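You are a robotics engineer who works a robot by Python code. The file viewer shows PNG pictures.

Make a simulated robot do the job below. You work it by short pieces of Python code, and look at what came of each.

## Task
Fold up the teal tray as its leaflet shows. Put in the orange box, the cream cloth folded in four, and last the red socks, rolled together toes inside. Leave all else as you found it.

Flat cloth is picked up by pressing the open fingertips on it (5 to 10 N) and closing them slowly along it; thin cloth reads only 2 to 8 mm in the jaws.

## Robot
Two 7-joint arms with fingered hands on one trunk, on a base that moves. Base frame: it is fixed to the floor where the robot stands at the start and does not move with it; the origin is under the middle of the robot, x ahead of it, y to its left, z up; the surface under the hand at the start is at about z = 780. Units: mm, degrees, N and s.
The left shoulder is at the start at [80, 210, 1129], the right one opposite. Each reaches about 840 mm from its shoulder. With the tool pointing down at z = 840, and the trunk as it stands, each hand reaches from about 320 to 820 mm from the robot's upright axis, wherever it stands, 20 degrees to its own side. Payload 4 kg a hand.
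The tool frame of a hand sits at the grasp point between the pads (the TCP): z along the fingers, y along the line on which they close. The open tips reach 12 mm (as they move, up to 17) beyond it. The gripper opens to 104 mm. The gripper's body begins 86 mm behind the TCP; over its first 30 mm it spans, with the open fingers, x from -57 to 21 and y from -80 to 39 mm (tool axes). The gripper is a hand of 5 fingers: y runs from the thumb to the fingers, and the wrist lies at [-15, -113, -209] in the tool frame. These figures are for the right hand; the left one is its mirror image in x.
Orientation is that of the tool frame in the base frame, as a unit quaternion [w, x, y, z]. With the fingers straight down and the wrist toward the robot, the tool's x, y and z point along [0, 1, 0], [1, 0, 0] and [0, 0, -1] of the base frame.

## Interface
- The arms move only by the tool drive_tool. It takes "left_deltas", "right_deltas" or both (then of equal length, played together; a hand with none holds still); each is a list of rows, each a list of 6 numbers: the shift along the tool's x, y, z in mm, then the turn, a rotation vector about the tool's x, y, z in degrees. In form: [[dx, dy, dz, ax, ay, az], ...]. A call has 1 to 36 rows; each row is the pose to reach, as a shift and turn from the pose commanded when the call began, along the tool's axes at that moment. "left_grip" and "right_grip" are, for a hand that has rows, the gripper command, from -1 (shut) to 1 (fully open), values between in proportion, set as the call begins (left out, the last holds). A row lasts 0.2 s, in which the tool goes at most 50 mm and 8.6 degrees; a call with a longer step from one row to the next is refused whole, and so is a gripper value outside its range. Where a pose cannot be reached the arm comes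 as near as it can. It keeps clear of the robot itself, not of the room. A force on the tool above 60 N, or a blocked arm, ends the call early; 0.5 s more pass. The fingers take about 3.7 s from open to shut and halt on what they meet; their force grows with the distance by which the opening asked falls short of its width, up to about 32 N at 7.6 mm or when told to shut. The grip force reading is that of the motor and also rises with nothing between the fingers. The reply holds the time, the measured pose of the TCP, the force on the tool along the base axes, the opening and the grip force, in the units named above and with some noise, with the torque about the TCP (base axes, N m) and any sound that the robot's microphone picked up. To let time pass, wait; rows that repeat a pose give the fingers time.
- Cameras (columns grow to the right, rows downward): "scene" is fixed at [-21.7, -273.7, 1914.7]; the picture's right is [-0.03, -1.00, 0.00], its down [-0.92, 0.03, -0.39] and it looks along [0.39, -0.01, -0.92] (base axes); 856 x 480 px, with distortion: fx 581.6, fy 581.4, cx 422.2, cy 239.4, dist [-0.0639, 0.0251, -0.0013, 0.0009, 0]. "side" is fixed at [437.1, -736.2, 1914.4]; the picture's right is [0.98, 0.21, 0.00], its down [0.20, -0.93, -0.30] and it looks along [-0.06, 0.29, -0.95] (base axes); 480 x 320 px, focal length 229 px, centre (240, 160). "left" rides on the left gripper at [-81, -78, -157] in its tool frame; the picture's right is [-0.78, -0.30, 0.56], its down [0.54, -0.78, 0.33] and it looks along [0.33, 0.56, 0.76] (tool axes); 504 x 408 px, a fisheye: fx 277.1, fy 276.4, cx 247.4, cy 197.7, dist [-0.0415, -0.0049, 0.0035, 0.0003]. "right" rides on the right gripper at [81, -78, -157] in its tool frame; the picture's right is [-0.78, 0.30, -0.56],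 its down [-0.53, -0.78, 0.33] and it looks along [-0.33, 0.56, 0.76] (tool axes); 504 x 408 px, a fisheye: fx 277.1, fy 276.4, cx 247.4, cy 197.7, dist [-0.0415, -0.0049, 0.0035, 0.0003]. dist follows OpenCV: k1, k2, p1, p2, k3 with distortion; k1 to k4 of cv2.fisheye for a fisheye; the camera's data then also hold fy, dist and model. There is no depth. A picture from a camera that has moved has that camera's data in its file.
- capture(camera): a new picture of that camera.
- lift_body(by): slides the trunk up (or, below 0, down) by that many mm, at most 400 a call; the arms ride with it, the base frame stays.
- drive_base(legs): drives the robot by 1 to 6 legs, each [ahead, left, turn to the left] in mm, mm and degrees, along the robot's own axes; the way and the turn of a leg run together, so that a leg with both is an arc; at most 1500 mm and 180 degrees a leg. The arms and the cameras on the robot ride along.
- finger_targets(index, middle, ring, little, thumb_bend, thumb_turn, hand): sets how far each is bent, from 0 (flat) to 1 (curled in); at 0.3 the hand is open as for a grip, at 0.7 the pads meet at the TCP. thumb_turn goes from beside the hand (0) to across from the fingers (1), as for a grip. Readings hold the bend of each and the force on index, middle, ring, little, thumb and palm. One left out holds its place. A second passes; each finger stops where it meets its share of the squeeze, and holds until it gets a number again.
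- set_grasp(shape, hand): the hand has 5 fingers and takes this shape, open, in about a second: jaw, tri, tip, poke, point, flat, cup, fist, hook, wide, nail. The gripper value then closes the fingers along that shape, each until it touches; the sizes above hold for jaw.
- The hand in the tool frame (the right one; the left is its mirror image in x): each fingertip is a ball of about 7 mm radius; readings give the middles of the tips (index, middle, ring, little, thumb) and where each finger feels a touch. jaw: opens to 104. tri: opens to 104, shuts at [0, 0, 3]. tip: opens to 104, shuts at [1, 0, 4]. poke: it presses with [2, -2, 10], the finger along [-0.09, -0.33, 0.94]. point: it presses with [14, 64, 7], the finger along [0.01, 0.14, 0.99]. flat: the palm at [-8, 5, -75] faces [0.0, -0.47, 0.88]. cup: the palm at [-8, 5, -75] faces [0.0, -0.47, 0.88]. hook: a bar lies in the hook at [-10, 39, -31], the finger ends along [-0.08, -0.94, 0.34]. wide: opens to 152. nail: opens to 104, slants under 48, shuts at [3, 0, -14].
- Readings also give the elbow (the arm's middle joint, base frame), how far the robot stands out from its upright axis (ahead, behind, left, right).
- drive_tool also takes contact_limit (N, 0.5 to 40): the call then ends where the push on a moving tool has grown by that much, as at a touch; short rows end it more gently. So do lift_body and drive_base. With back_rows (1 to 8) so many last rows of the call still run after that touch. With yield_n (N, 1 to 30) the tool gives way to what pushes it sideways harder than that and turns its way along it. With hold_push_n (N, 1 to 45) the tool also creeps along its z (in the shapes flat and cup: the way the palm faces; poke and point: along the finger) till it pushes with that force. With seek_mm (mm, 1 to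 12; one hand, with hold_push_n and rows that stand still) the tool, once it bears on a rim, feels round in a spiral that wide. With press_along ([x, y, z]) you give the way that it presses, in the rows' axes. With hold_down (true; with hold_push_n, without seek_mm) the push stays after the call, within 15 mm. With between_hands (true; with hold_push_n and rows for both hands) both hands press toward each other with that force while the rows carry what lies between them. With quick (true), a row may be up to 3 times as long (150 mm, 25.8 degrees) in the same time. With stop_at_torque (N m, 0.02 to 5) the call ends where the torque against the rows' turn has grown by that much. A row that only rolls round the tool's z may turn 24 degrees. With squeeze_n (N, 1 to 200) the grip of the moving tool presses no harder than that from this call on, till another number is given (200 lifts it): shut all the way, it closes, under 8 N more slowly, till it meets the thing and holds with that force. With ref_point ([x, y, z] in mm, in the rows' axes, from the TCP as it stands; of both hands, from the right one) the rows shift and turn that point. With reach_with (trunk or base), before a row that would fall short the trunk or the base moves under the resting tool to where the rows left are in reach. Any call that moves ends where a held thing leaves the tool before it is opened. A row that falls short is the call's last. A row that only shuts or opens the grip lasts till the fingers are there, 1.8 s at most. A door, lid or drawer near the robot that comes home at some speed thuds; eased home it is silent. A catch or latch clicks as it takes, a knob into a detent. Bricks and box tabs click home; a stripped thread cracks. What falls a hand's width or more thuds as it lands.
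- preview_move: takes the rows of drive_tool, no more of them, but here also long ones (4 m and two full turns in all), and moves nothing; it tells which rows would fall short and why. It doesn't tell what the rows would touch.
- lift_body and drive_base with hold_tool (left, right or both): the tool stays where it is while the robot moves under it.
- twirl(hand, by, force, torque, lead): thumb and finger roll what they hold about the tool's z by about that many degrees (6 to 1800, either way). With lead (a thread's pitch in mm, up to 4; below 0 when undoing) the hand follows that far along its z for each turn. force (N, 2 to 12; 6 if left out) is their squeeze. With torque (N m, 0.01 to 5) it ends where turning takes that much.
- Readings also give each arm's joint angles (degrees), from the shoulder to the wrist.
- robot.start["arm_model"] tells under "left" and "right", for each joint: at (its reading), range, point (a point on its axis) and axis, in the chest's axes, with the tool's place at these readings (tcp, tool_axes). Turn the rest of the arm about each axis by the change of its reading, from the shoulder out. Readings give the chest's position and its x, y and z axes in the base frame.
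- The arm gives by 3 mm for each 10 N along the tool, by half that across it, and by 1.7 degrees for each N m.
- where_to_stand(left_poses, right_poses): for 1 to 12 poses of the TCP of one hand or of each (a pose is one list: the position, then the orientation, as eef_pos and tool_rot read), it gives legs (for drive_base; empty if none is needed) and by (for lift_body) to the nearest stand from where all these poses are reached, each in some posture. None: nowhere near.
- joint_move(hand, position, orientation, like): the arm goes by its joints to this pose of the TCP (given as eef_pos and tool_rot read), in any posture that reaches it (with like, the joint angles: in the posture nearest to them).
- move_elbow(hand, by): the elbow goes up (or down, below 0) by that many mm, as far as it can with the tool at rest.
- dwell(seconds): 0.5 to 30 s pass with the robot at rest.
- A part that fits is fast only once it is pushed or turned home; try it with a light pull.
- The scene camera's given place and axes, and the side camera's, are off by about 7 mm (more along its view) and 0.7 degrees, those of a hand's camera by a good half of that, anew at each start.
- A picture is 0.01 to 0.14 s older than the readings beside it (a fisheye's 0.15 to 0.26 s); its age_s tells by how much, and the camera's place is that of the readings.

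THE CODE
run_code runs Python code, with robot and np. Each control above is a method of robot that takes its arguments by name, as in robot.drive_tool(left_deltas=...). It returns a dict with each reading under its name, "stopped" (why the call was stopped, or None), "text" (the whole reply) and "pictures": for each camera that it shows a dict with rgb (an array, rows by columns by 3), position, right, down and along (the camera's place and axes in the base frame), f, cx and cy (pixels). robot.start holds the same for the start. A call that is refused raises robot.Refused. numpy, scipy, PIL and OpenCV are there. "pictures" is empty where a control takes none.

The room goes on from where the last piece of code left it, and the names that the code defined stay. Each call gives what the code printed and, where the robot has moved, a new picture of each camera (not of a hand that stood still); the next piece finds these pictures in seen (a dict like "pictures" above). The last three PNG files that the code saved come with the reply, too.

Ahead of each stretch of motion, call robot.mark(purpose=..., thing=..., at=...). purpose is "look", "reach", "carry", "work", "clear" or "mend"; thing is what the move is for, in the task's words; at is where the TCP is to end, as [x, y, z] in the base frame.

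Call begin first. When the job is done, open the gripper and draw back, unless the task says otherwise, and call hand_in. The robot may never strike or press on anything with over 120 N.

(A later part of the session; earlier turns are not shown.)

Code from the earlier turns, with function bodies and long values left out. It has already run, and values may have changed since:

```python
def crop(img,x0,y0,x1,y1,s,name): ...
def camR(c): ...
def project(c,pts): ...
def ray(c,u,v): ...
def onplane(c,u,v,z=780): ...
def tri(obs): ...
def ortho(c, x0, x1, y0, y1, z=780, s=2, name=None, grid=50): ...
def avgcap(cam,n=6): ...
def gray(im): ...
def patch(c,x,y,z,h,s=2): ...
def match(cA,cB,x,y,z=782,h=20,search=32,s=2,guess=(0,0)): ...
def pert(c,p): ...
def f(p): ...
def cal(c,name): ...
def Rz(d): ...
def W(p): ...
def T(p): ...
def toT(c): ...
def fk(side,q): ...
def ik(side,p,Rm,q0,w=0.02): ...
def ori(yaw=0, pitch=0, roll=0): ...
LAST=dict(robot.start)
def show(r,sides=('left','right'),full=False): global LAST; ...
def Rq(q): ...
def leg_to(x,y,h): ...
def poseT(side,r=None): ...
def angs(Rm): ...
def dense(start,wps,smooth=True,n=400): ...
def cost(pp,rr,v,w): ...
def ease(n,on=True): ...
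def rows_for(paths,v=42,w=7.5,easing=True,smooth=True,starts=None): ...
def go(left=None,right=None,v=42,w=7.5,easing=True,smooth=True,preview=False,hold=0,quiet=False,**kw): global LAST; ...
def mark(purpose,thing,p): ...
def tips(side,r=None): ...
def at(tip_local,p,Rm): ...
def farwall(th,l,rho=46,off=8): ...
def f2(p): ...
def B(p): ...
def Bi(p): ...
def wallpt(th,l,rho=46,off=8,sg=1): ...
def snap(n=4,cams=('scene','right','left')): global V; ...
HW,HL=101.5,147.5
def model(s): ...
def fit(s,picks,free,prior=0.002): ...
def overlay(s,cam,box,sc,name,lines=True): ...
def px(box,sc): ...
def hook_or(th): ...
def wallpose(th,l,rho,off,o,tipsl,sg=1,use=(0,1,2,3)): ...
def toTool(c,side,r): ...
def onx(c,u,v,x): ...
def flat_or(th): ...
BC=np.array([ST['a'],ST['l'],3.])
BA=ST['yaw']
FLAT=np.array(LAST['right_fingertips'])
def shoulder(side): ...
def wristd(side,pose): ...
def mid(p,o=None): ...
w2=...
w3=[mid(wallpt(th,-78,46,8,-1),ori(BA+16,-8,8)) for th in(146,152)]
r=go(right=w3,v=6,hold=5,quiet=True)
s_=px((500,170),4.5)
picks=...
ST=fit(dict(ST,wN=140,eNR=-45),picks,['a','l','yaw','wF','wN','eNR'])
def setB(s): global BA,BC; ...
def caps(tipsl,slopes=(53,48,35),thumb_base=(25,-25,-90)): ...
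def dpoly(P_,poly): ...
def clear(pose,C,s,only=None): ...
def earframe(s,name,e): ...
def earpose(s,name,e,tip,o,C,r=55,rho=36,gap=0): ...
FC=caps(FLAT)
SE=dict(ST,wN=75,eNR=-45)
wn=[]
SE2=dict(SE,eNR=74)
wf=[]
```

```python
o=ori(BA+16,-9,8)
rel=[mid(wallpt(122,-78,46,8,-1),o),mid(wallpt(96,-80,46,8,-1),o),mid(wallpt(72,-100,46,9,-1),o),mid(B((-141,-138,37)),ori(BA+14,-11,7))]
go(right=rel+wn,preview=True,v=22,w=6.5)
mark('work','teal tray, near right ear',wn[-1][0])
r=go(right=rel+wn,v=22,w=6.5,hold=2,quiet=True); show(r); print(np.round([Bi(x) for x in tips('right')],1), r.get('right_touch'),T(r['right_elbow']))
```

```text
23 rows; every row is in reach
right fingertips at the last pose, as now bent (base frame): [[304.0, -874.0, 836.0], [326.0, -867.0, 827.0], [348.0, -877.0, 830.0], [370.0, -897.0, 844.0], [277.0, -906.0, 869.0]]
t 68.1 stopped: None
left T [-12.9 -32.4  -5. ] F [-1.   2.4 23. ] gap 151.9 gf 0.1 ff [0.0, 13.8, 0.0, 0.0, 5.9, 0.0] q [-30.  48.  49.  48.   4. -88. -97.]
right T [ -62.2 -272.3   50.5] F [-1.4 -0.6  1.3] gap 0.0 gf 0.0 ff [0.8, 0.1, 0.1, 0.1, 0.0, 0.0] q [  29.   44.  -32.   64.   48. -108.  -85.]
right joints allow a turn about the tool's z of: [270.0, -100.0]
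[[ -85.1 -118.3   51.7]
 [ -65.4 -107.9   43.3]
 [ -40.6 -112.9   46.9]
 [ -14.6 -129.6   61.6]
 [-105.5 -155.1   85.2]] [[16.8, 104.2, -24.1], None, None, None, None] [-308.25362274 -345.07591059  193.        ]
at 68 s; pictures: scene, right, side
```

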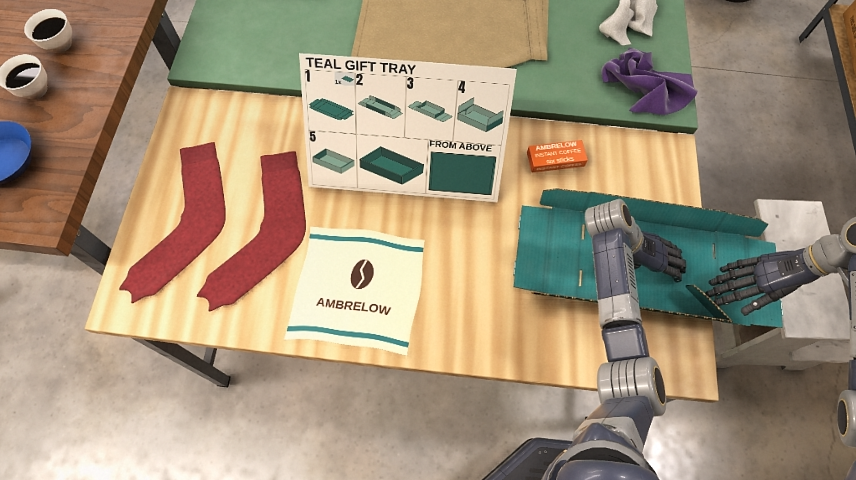

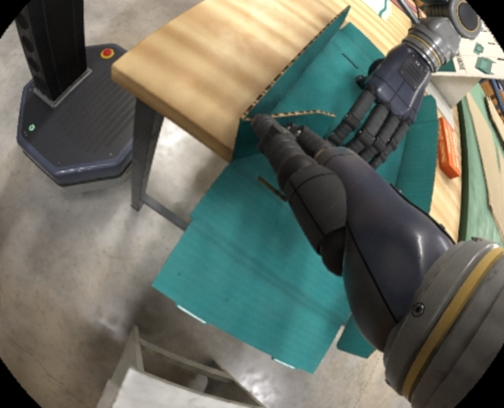

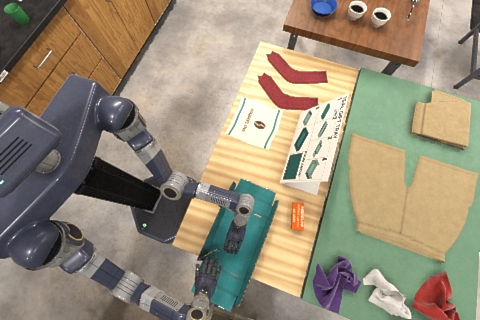

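```python
FLAT=np.array(LAST['right_fingertips']); FC=caps(FLAT)
o=ori(BA+100,-12,6); ps=earpose(SE,'eNR',152,FLAT[1],o,FC,60,33)
print(np.round(Bi(ps[0]+o@FLAT[1])),clear(ps,FC,dict(SE,eNR=152)))
r=go(right=[ps],v=8,hold=1); print(r.get('right_touch'))
Vp=snap(2,('scene','right'))
oF=ori(BA+45,-15,10)
back=[mid(B((-52,-140,46)),ori(BA+92,-12,6)),mid(B((-48,-182,48)),ori(BA+84,-12,6)),mid(B((-10,-205,72)),ori(BA+70,-13,7)),mid(B((90,-214,80)),ori(BA+52,-15,9)),at(FLAT[0],B((128,-206,84)),oF),at(FLAT[0],B((138,-205,62)),oF),at(FLAT[0],B((137,-205,44)),oF)]
for p in back: print(np.round(Bi(p[0]+p[1]@FLAT[1])),round(wristd('right',p)),{k:v for k,v in clear(p,FC,SE2).items() if v[0]<20})
go(right=back,preview=True,v=32)
```

```text
[ -69. -100.   43.] {'eFL': (284.5, 2), 'eFR': (124.2, 3), 'wF': (123.7, 3), 'eNL': (241.0, 1), 'eNR': (-0.4, 0), 'wN': (18.6, 4), 'oL': (243.5, 1), 'iL': (313.2, 1), 'oR': (55.6, 0), 'iR': (100.8, 4)}
t 69.2 stopped: None
right T [ -61.4 -263.    49.4] F [-1.2 -0.7 -0.3] gap 0.0 gf 0.1 ff [0.6, 0.0, 0.1, 0.0, 0.1, 0.0] q [  28.   45.  -32.   64.   48. -108.  -86.]
right joints allow a turn about the tool's z of: [270.0, -100.0]
[[15.1, 103.5, -23.3], None, None, None, None]
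[ -52. -140.   46.] 492 {'eNR': (-5.0, 0)}
[ -48. -182.   48.] 484 {'eNR': (10.4, 1)}
[ -10. -205.   72.] 482 {}
[  90. -214.   80.] 530 {}
[ 147. -216.   74.] 569 {}
[ 157. -215.   52.] 582 {'eFR': (13.9, 0)}
[ 156. -215.   34.] 586 {'eFR': (8.2, 0)}
12 rows; every row is in reach
right fingertips at the last pose, as now bent (base frame): [[504.0, -1000.0, 826.0], [522.0, -1013.0, 816.0], [528.0, -1038.0, 818.0], [525.0, -1068.0, 832.0], [466.0, -998.0, 863.0]]
at 69 s; pictures: scene, right, side
```

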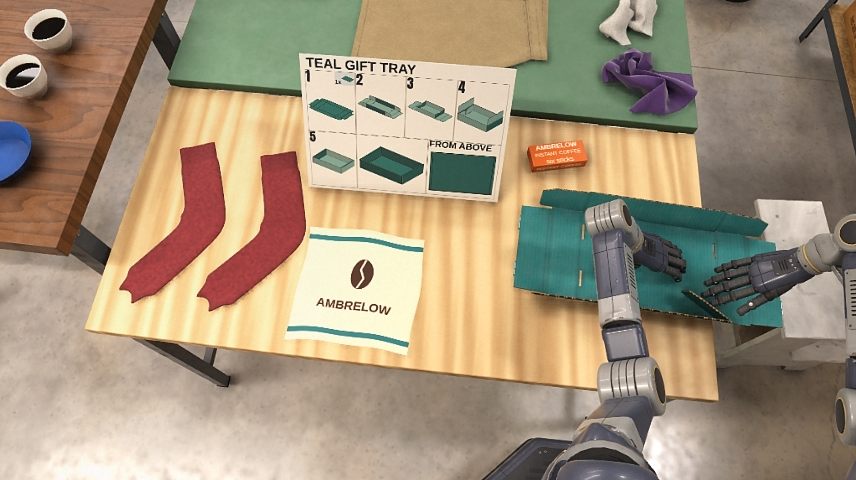

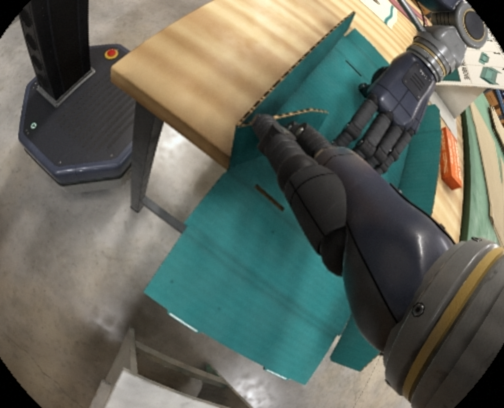

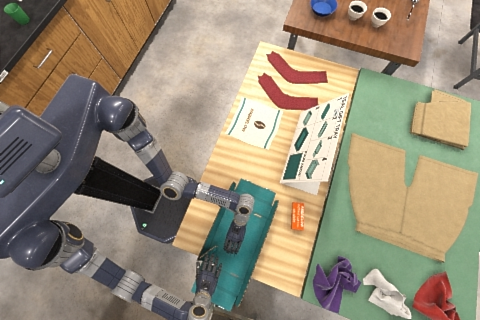

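```python
oF=ori(BA+35,-11,10)
back=[mid(B((-52,-140,46)),ori(BA+92,-12,6)),mid(B((-48,-184,50)),ori(BA+80,-12,6)),mid(B((-5,-205,76)),ori(BA+62,-12,7)),mid(B((90,-214,80)),ori(BA+42,-11,9)),at(FLAT[0],B((128,-206,84)),oF),at(FLAT[0],B((140,-205,64)),oF),at(FLAT[0],B((139,-205,45)),oF)]
for p in back[-3:]: print(np.round(Bi(p[0]+p[1]@FLAT[1])),round(wristd('right',p)),{k:v for k,v in clear(p,FC,SE2).items() if v[0]<20})
mark('reach','teal tray, far right ear',back[-1][0])
r=go(right=back,v=30); print(np.round([Bi(x) for x in tips('right')],1), r.get('right_touch'))
snap(3); overlay(dict(SE2),'scene',(500,170,810,400),4.5,'b.png'); overlay(dict(SE2),'right',(0,0,504,408),2.4,'a.png')
```

```text
[ 146. -219.   74.] 534 {}
[ 158. -218.   54.] 549 {'eFR': (16.5, 0)}
[ 157. -218.   35.] 553 {'eFR': (8.7, 0)}
t 72.2 stopped: None
right T [  57.9 -329.9   40.9] F [-0.3  2.4 -1.2] gap 96.0 gf 0.0 ff [0.0, 0.0, 0.0, 0.1, 0.0, 0.0] q [ 25.  54. -17.  40.  38. -81. -44.]
right joints allow a turn about the tool's z of: [120.0, -20.0]
[[ 137.8 -204.5   45.3]
 [ 156.9 -218.3   33.9]
 [ 163.3 -240.8   36.6]
 [ 160.2 -272.4   49.4]
 [  97.6 -204.    78.9]] None
at 72 s; pictures: scene, right, side, b.png, a.png
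```

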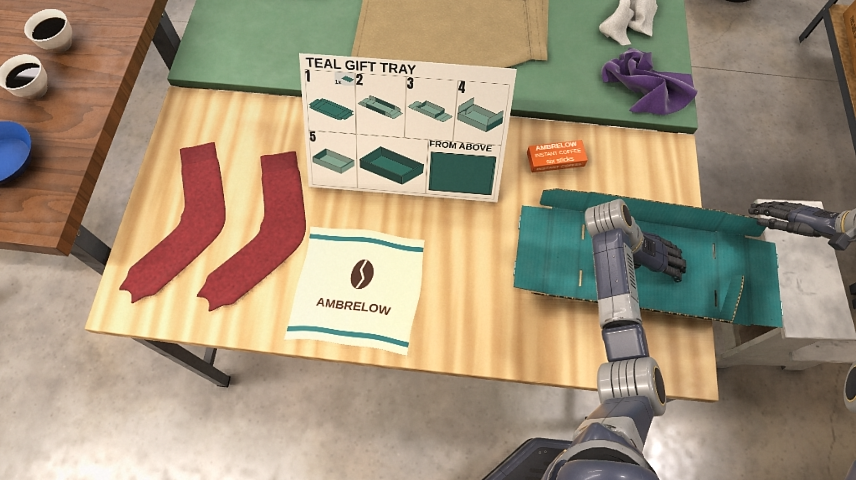

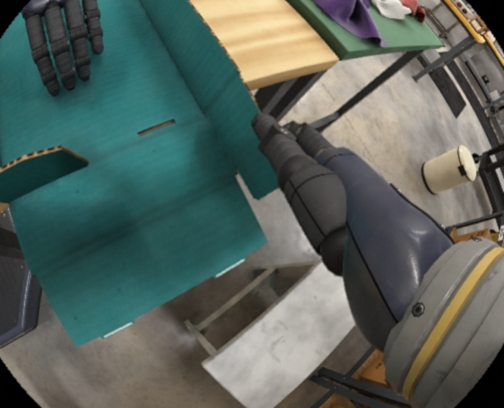

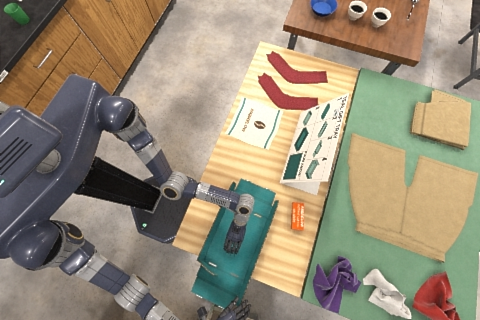

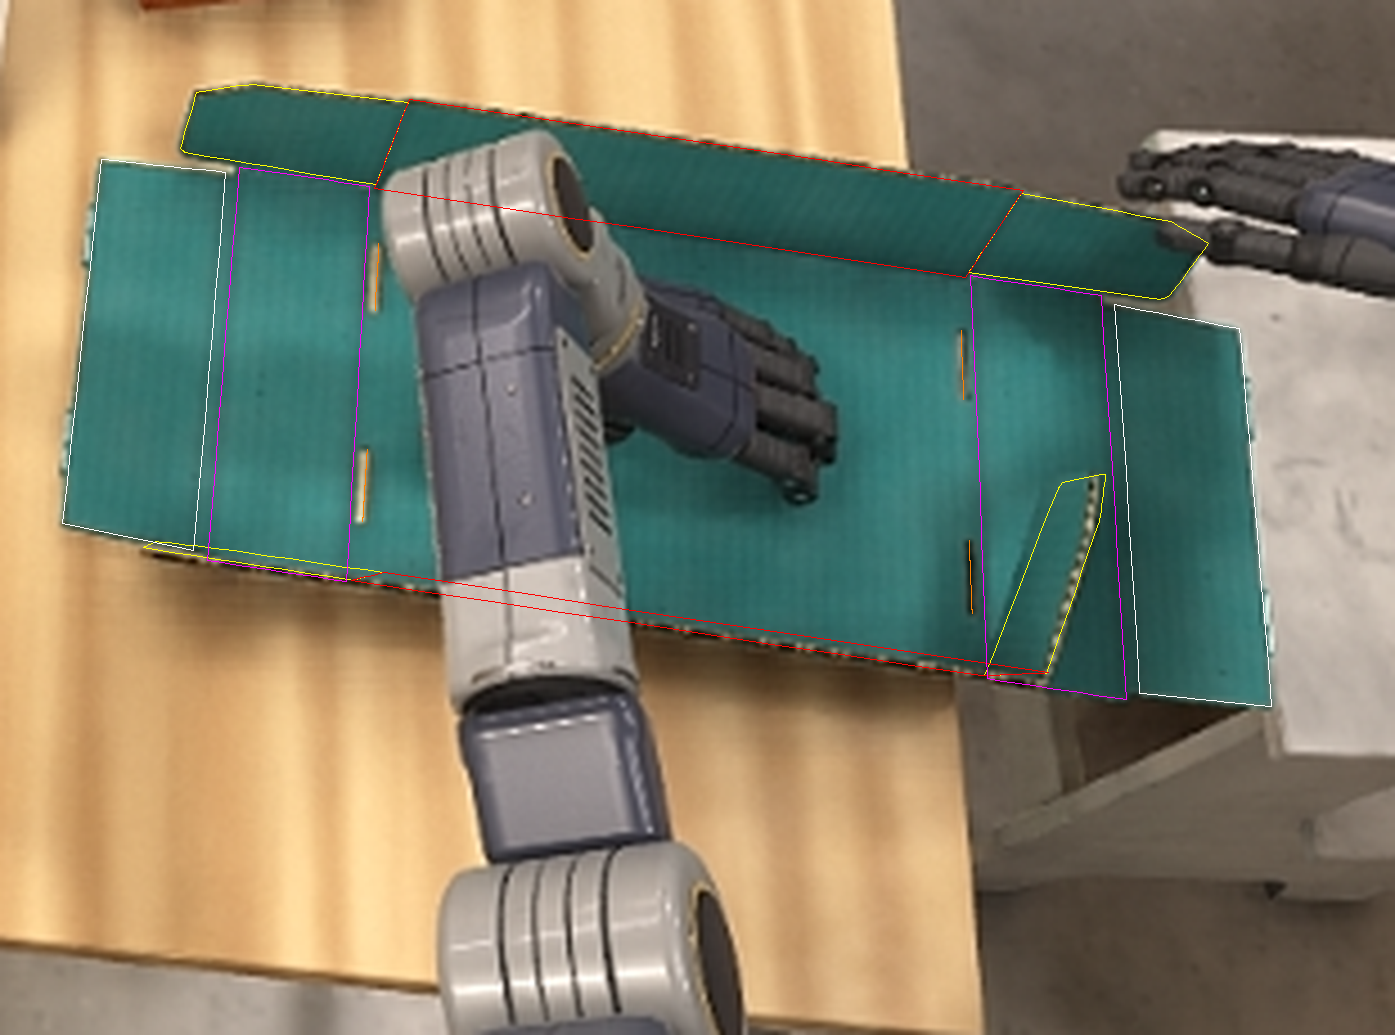

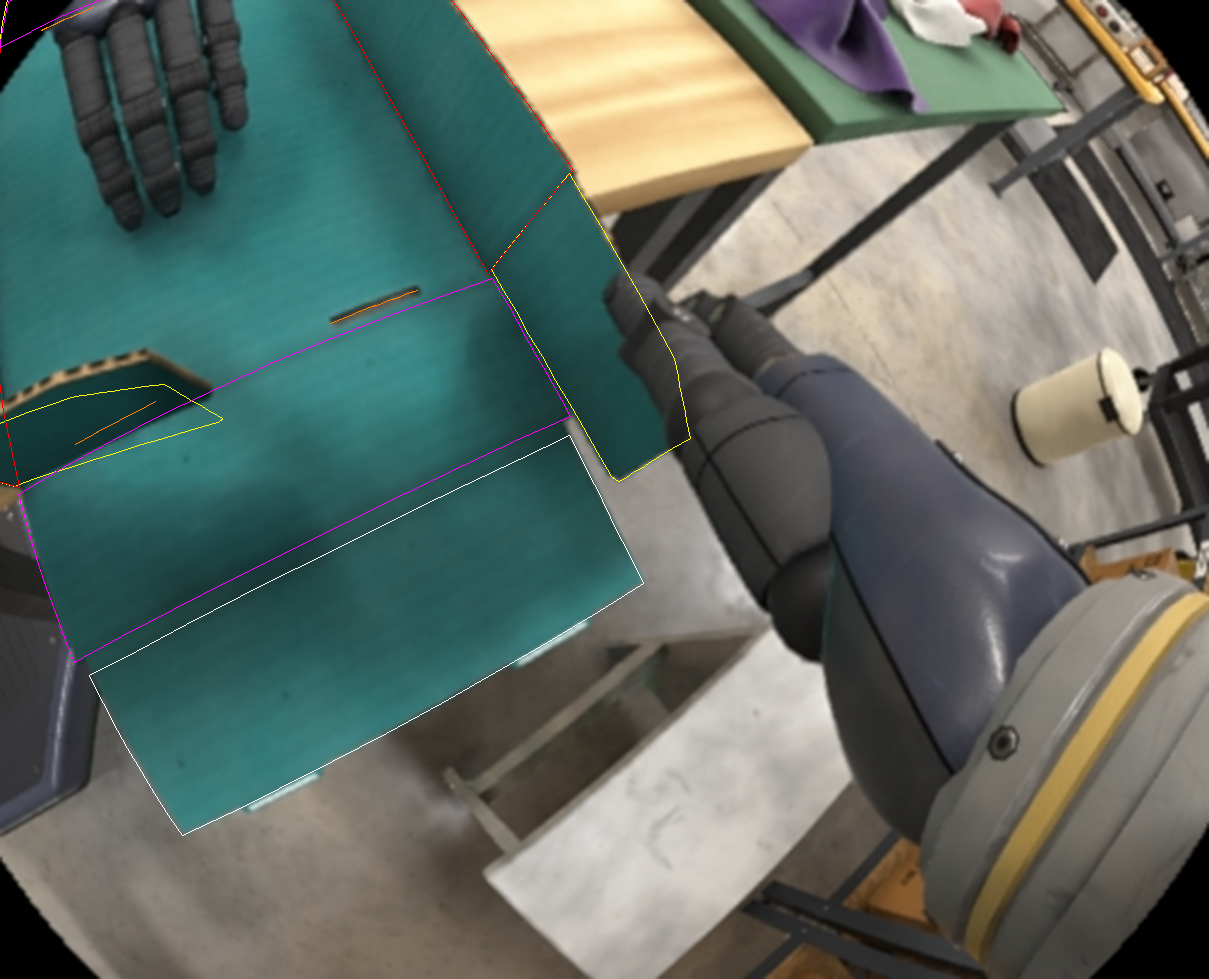

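```python
SE2=dict(SE2,wN=70,eNR=78); wf=[]
for e,yw,rr,rho,rl in((20,38,62,42,10),(52,42,62,38,8),(85,45,62,35,6),(112,42,64,34,5),(135,36,68,33,4),(150,30,68,33,4)):
    o=ori(BA+yw,-12,rl); ps=earpose(SE2,'eFR',e,FLAT[0],o,FC,rr,rho,0); wf.append(ps)
    print(e,np.round(Bi(ps[0]+o@FLAT[0])),round(wristd('right',ps)),{k:v for k,v in clear(ps,FC,dict(SE2,eFR=e)).items() if v[0]<25})
mark('work','teal tray, far right ear',wf[-1][0])
r=go(right=wf,v=20,hold=2,quiet=True); show(r); print(np.round([Bi(x) for x in tips('right')],1), r.get('right_touch'))
```

```text
20 [ 107. -209.   42.] 535 {'eFR': (0.0, 0)}
52 [  71. -190.   49.] 501 {'eFR': (-0.2, 0)}
85 [  53. -158.   51.] 479 {'eFR': (-0.0, 0)}
112 [  51. -128.   50.] 462 {'eFR': (0.0, 0)}
135 [  56. -106.   48.] 448 {'eFR': (-0.3, 1), 'wF': (23.5, 2)}
150 [ 64. -94.  45.] 443 {'eFR': (-0.0, 1), 'wF': (18.7, 2)}
t 75.3 stopped: None
left T [-12.9 -32.3  -4.9] F [-1.1  1.3 22.9] gap 151.9 gf 0.0 ff [0.1, 13.2, 0.0, 0.0, 5.6, 0.1] q [-30.  48.  49.  48.   4. -88. -97.]
right T [ -15.1 -210.5   43.9] F [-2.5 -0.6  1.1] gap 96.0 gf 0.0 ff [0.1, 0.5, 0.0, 0.0, 0.1, 0.1] q [ 20.  33. -25.  78.  26. -86. -18.]
right joints allow a turn about the tool's z of: [140.0, -80.0]
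[[  63.6  -94.5   45.1]
 [  80.1 -109.3   36.7]
 [  86.3 -132.9   41.5]
 [  80.3 -162.9   57. ]
 [  22.1  -87.6   77.3]] [None, [-6.5, 112.8, -17.2], None, None, None]
at 75 s; pictures: scene, right, side
```

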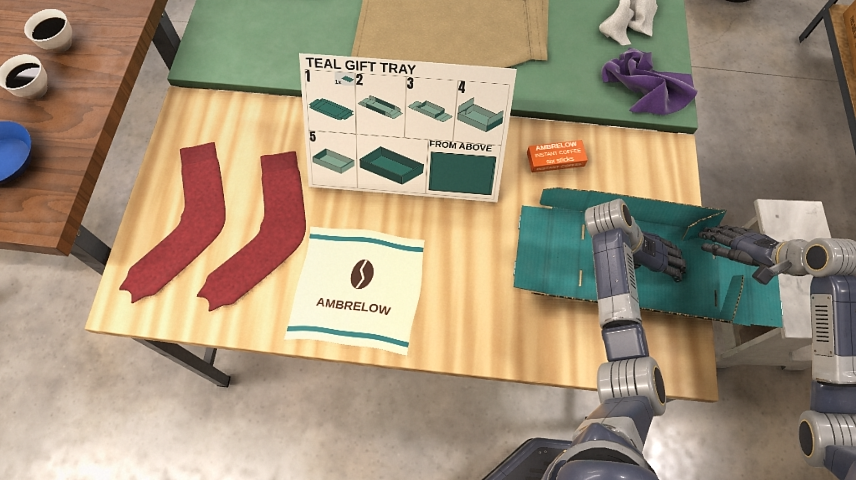

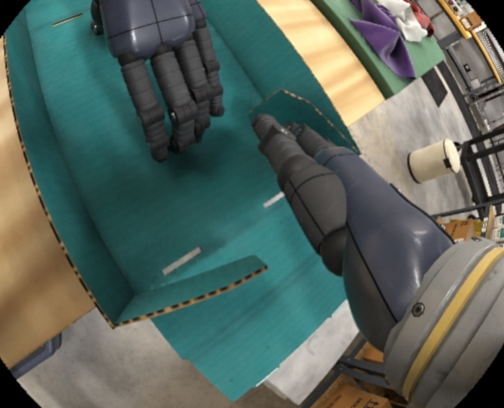

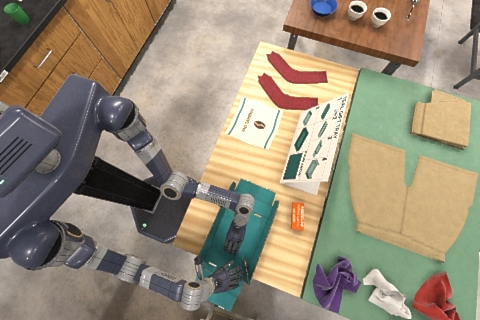

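```python
FLAT=np.array(LAST['right_fingertips']); FC=caps(FLAT)
SE3=dict(SE2,eFR=80)
def idx(p,o): return at(FLAT[0],p,o)
oE=ori(BA+78,12,0)
app=[idx(B((53,-125,50)),ori(BA+38,-12,5)),idx(B((52,-178,50)),ori(BA+48,-10,5)),mid(B((35,-250,46)),ori(BA+62,-2,3)),mid(B((0,-303,28)),ori(BA+74,8,1)),mid(B((-8,-306,-14)),oE),mid(B((-10,-290,-33)),oE),mid(B((-10,-264,-33)),oE)]
for p in app: print(np.round(Bi(p[0]+p[1]@FLAT[1])),round(wristd('right',p)),{k:v for k,v in clear(p,FC,SE3).items() if v[0]<20})
def endpose(s,Lr,o_,phi,o,tip,C,rho,a=-8,gap=0):
    # outer wall at o_, inner wall folded by phi; tip at rho from the top crease
    sl=1 if Lr=='L' else -1; t=min(phi,90)*0.5+max(phi-90,0)*0.5; ss=dict(s,**{'o'+Lr:o_,'t'+Lr:t,'i'+Lr:phi-t})
    pts,_=model(ss); h=(pts['tF'+Lr]+pts['tN'+Lr])/2; an=np.radians(o_+phi); Rb=Rz(s['yaw'])
    d=Rb@np.array([0,sl*np.cos(an),np.sin(an)]); out=Rb@np.array([0,sl*np.sin(an),-np.cos(an)])
    p,_=at(tip,h+Rb@np.array([a,0,0])+d*rho+out*50,o)
    for k in range(200):
        if clear((p,o),C,ss,['i'+Lr])['i'+Lr][0]<=gap: break
        p=p-out*0.5
    return (p,o),ss
up=[]
for th,pt,rho in((12,12,46),(26,12,46),(42,10,47),(58,8,48),(74,6,49),(88,4,50)):
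    ps,ss=endpose(dict(SE3,eFR=90,eNR=90),'R',th,0,ori(BA+min(78+th*0.12,88),pt,0),FLAT[1],FC,rho,-10+th*0.05); up.append(ps)
    print(th,np.round(Bi(ps[0]+ps[1]@FLAT[1])),round(wristd('right',ps)),{k:v for k,v in clear(ps,FC,ss).items() if v[0]<20})
go(right=app+up,preview=True,v=30)
```

```text
[  71. -137.   41.] 454 {'eFR': (-3.2, 1)}
[  72. -187.   42.] 489 {'eFR': (14.3, 0)}
[  35. -250.   46.] 520 {}
[  -0. -303.   28.] 584 {}
[  -8. -306.  -14.] 621 {}
[ -10. -290.  -33.] 620 {}
[ -10. -264.  -33.] 607 {'iR': (6.3, 1)}
12 [  -9. -265.    6.] 594 {'iR': (0.0, 1)}
26 [  -9. -258.   39.] 582 {'iR': (-0.2, 1)}
42 [  -8. -241.   72.] 563 {'iR': (-0.4, 1)}
58 [  -7. -217.   96.] 546 {'iR': (0.0, 1)}
74 [  -6. -188.  113.] 532 {'iR': (-0.0, 1)}
88 [  -6. -159.  120.] 520 {'iR': (-0.0, 1)}
21 rows; right hand would fall short: row 11, 12, 13 (row 11: joint 4 at its end (1 is at the shoulder); short by 14.0 mm and 2.0 degrees; another posture of the arm reaches the last pose; with reach_with the robot looks for a place from which the rows are in reach)
right fingertips at the last pose, as now bent (base frame): [[351.0, -931.0, 907.0], [375.0, -925.0, 903.0], [395.0, -940.0, 907.0], [412.0, -967.0, 917.0], [315.0, -964.0, 927.0]]
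at 76 s; pictures: scene, side
```

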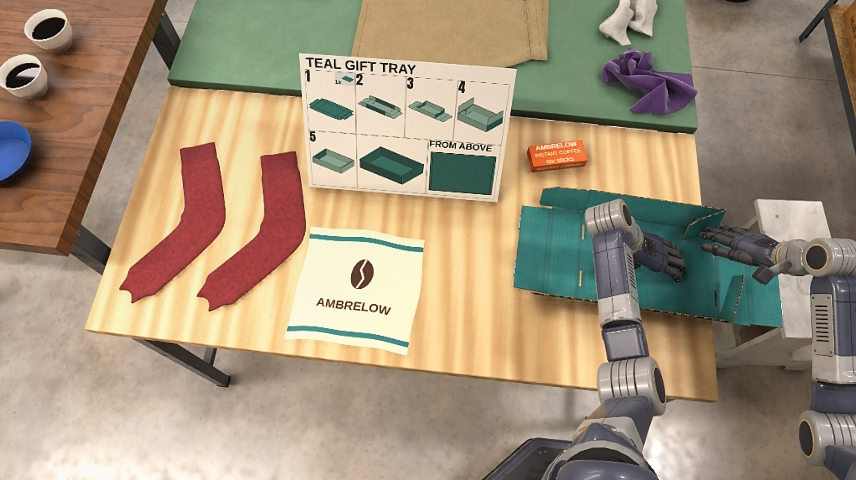

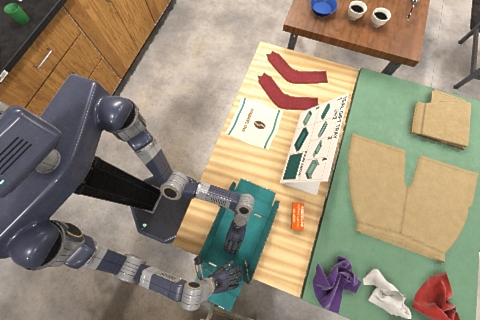

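```python
oE=ori(BA+68,8,-12)
app=[idx(B((53,-125,50)),ori(BA+38,-12,5)),idx(B((52,-178,50)),ori(BA+46,-10,3)),mid(B((30,-250,48)),ori(BA+56,-2,-3)),mid(B((-10,-302,28)),ori(BA+65,6,-9)),mid(B((-20,-305,-14)),oE),mid(B((-20,-290,-33)),oE),mid(B((-18,-264,-33)),oE)]
for p in app: print(np.round(Bi(p[0]+p[1]@FLAT[1])),round(wristd('right',p)),{k:v for k,v in clear(p,FC,SE3).items() if v[0]<20})
up=[]
for th,yw,pt,rl,rho in((12,69,9,-11,46),(26,72,10,-9,46),(42,76,10,-7,47),(58,81,8,-4,47),(74,85,6,-2,48),(88,88,4,0,48)):
    ps,ss=endpose(dict(SE3,eFR=90,eNR=90),'R',th,0,ori(BA+yw,pt,rl),FLAT[1],FC,rho,-18+th*0.12); up.append(ps)
    print(th,np.round(Bi(ps[0]+ps[1]@FLAT[1])),round(wristd('right',ps)),{k:v for k,v in clear(ps,FC,ss).items() if v[0]<20})
r=go(right=app+up,preview=True,v=30)
```

```text
[  71. -137.   41.] 454 {'eFR': (-3.2, 1)}
[  72. -187.   42.] 477 {'eFR': (14.3, 0)}
[  30. -250.   48.] 476 {}
[ -10. -302.   28.] 511 {}
[ -20. -305.  -14.] 535 {}
[ -20. -290.  -33.] 537 {}
[ -18. -264.  -33.] 524 {'iR': (1.9, 1)}
12 [ -17. -266.    3.] 516 {'iR': (-0.0, 1)}
26 [ -15. -259.   38.] 515 {'iR': (-0.4, 1)}
42 [ -13. -241.   72.] 514 {'iR': (-0.3, 1)}
58 [ -11. -216.   96.] 517 {'iR': (0.0, 1)}
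74 [  -9. -187.  112.] 517 {'iR': (-0.0, 1)}
88 [  -7. -159.  118.] 519 {'iR': (-0.0, 1)}
21 rows; every row is in reach
right fingertips at the last pose, as now bent (base frame): [[349.0, -931.0, 905.0], [373.0, -925.0, 901.0], [393.0, -940.0, 905.0], [410.0, -967.0, 915.0], [313.0, -964.0, 925.0]]
at 76 s; pictures: scene, side
```

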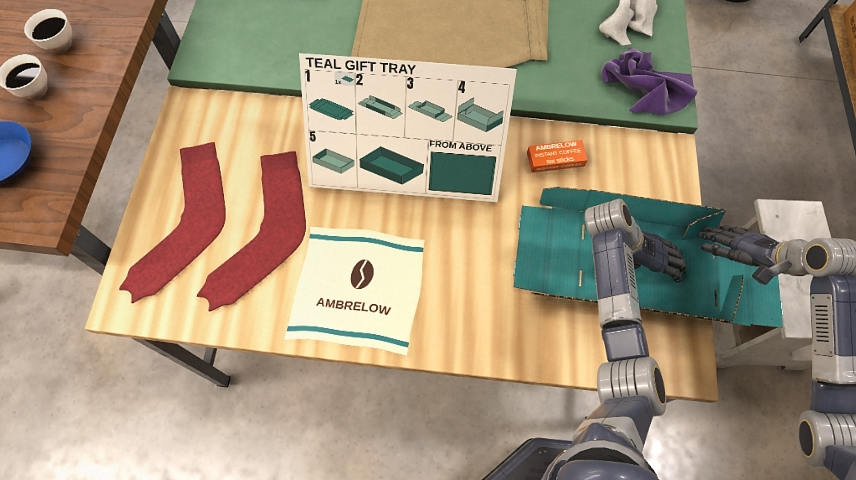

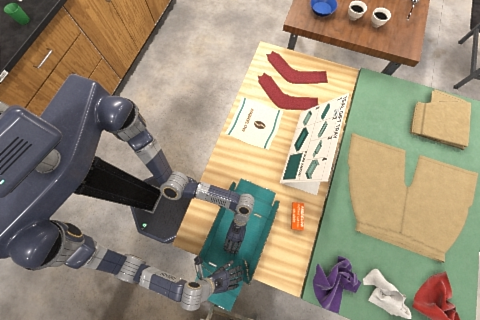

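```python
mark('reach','teal tray, right end flap',app[-1][0])
r=go(right=app,v=26); print(np.round([Bi(x) for x in tips('right')],1), r.get('right_touch'))
snap(3); overlay(dict(SE3),'scene',(500,170,830,400),4.2,'b.png'); overlay(dict(SE3),'left',(60,0,360,300),3.5,'a.png')
```

```text
t 79.4 stopped: None
right T [ -68.5 -410.4  -64.8] F [ 1.7 -1.7 -0.9] gap 96.0 gf 0.0 ff [0.0, 0.0, 0.0, 0.0, 0.1, 0.0] q [  50.   30.  -16.   52.   55.  -84. -112.]
right joints allow a turn about the tool's z of: [270.0, -90.0]
[[ -41.9 -263.   -33.3]
 [ -17.1 -262.8  -30.9]
 [  -1.2 -279.3  -24.2]
 [   7.3 -309.6  -10.7]
 [ -87.  -288.6  -22.4]] None
at 79 s; pictures: scene, right, side, b.png, a.png
```

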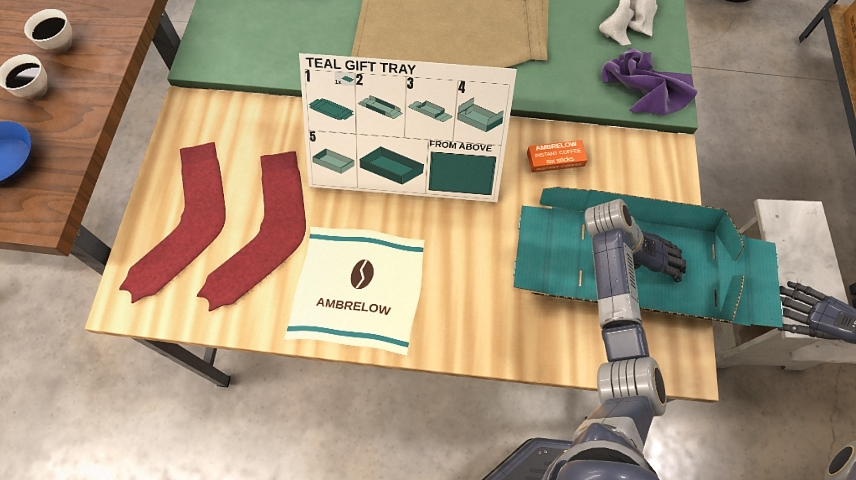

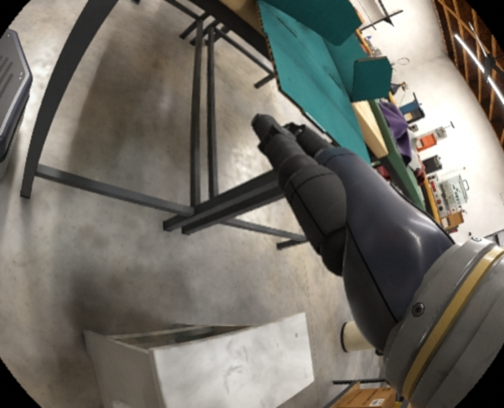

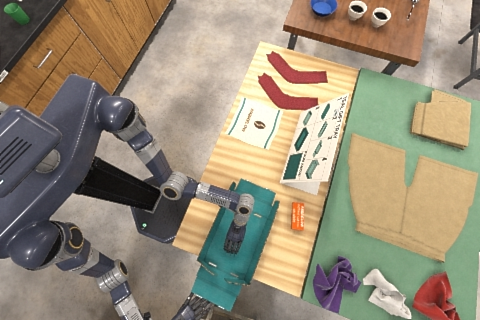

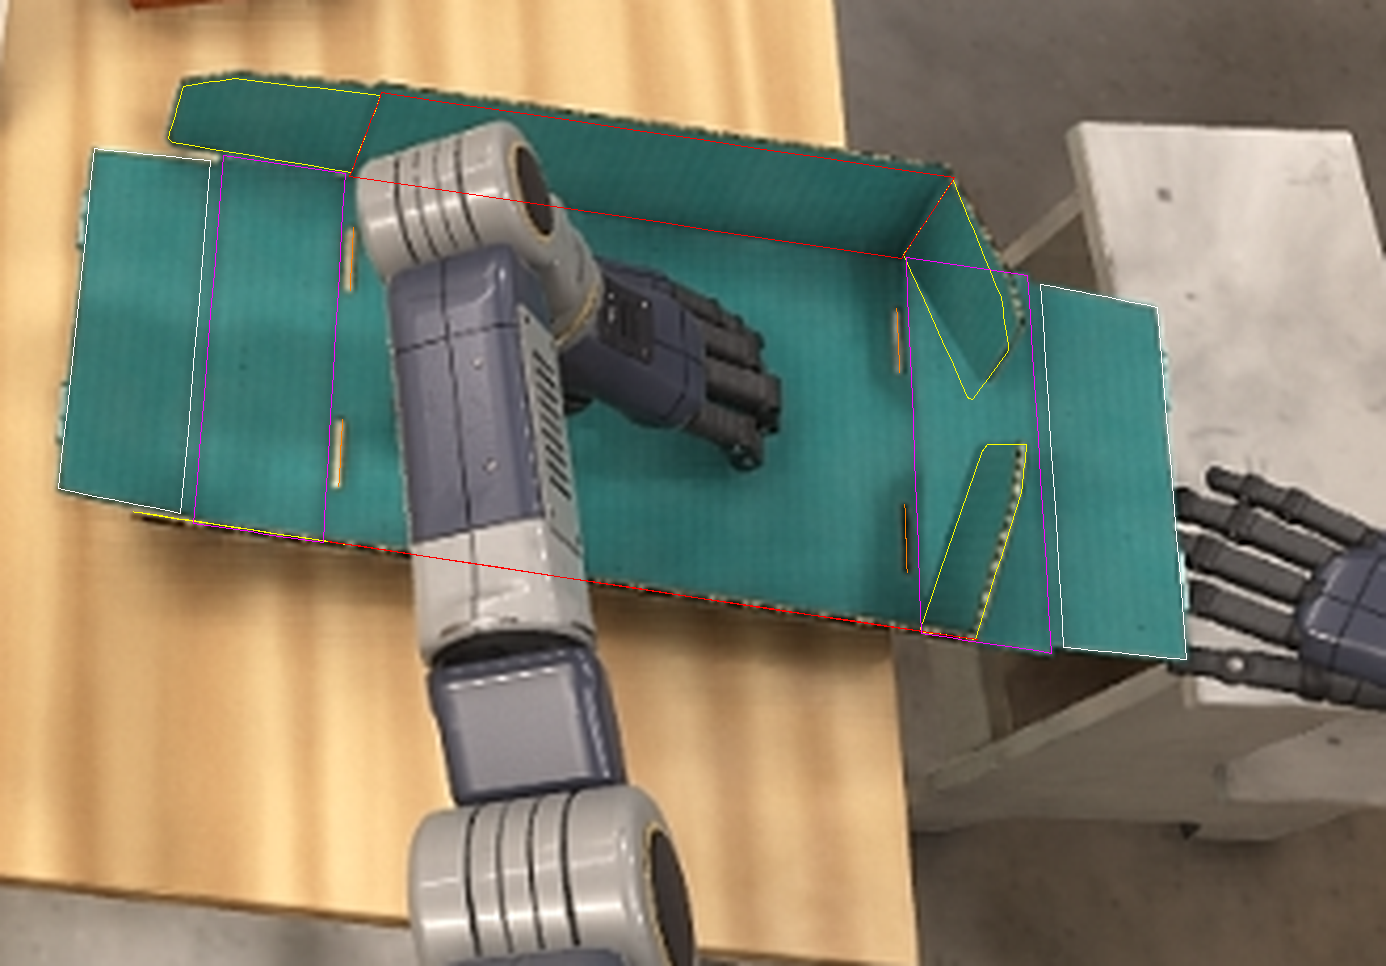

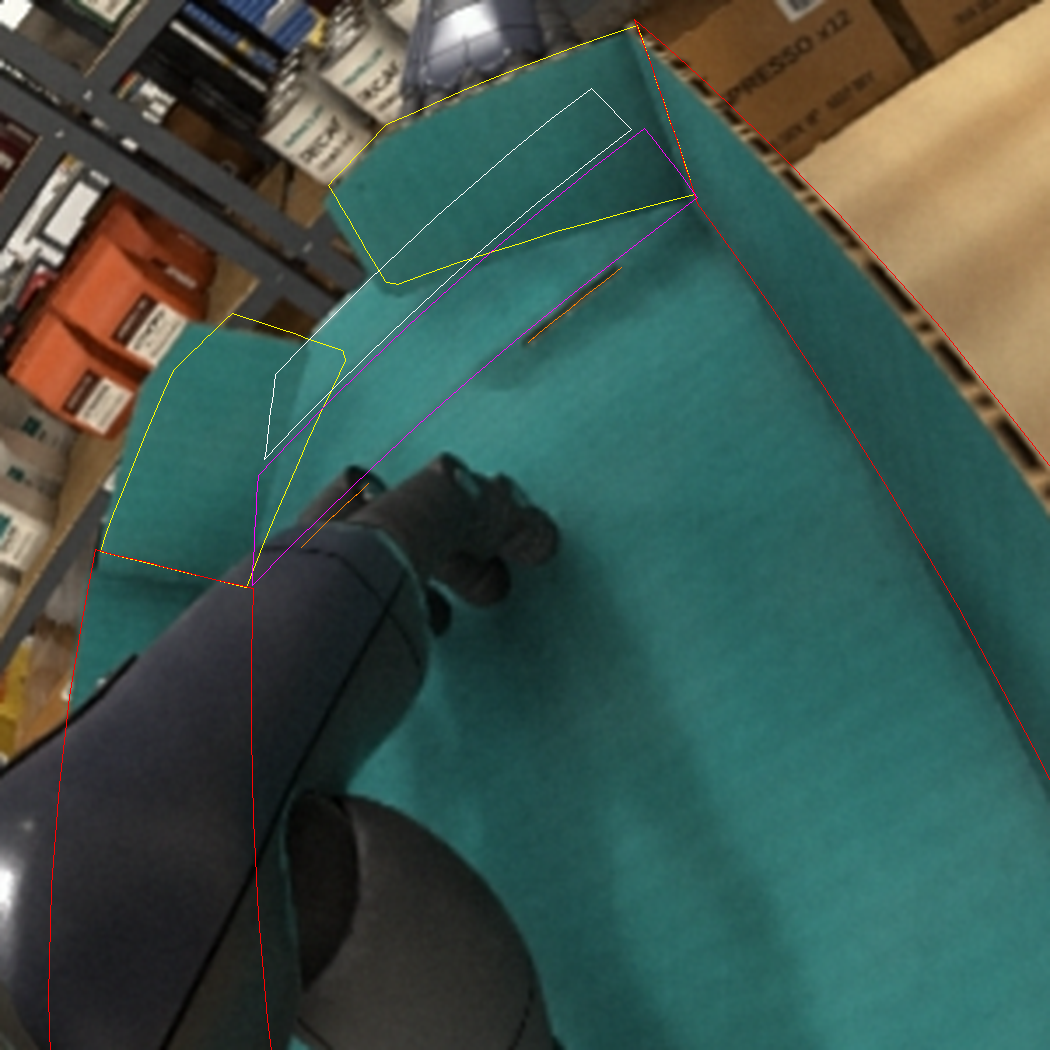

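```python
mark('work','teal tray, right end wall',up[-1][0])
r=go(right=up,v=18,quiet=True); show(r); print(np.round([Bi(x) for x in tips('right')],1), r.get('right_touch'))
SE4=dict(SE3,wF=69,wN=72,eFR=90,eNR=90,oR=88)
snap(3); overlay(SE4,'scene',(500,170,830,400),4.2,'b.png'); overlay(SE4,'left',(30,0,360,300),3.5,'a.png'); overlay(SE4,'right',(0,0,504,408),2.4,'c.png')
```

```text
t 82.7 stopped: None
left T [-13.  -32.4  -4.9] F [-1.6  2.3 22.2] gap 151.9 gf 0.1 ff [0.0, 12.9, 0.0, 0.0, 5.1, 0.0] q [-31.  48.  49.  48.   4. -88. -97.]
right T [ -23.2 -318.9   93.9] F [ 0.6 -1.2 -0.5] gap 96.0 gf 0.0 ff [0.0, 1.3, 0.0, 0.0, 0.0, 0.1] q [  34.   51.  -22.   54.   59. -106.  -90.]
right joints allow a turn about the tool's z of: [270.0, -80.0]
[[ -29.1 -166.5  121.6]
 [  -5.7 -152.8  120.9]
 [  15.7 -166.6  121.5]
 [  37.2 -191.   132.4]
 [ -58.6 -205.7  141.7]] [None, [-7.2, 117.7, -24.3], None, None, None]
at 83 s; pictures: scene, right, side, b.png, a.png, c.png
```

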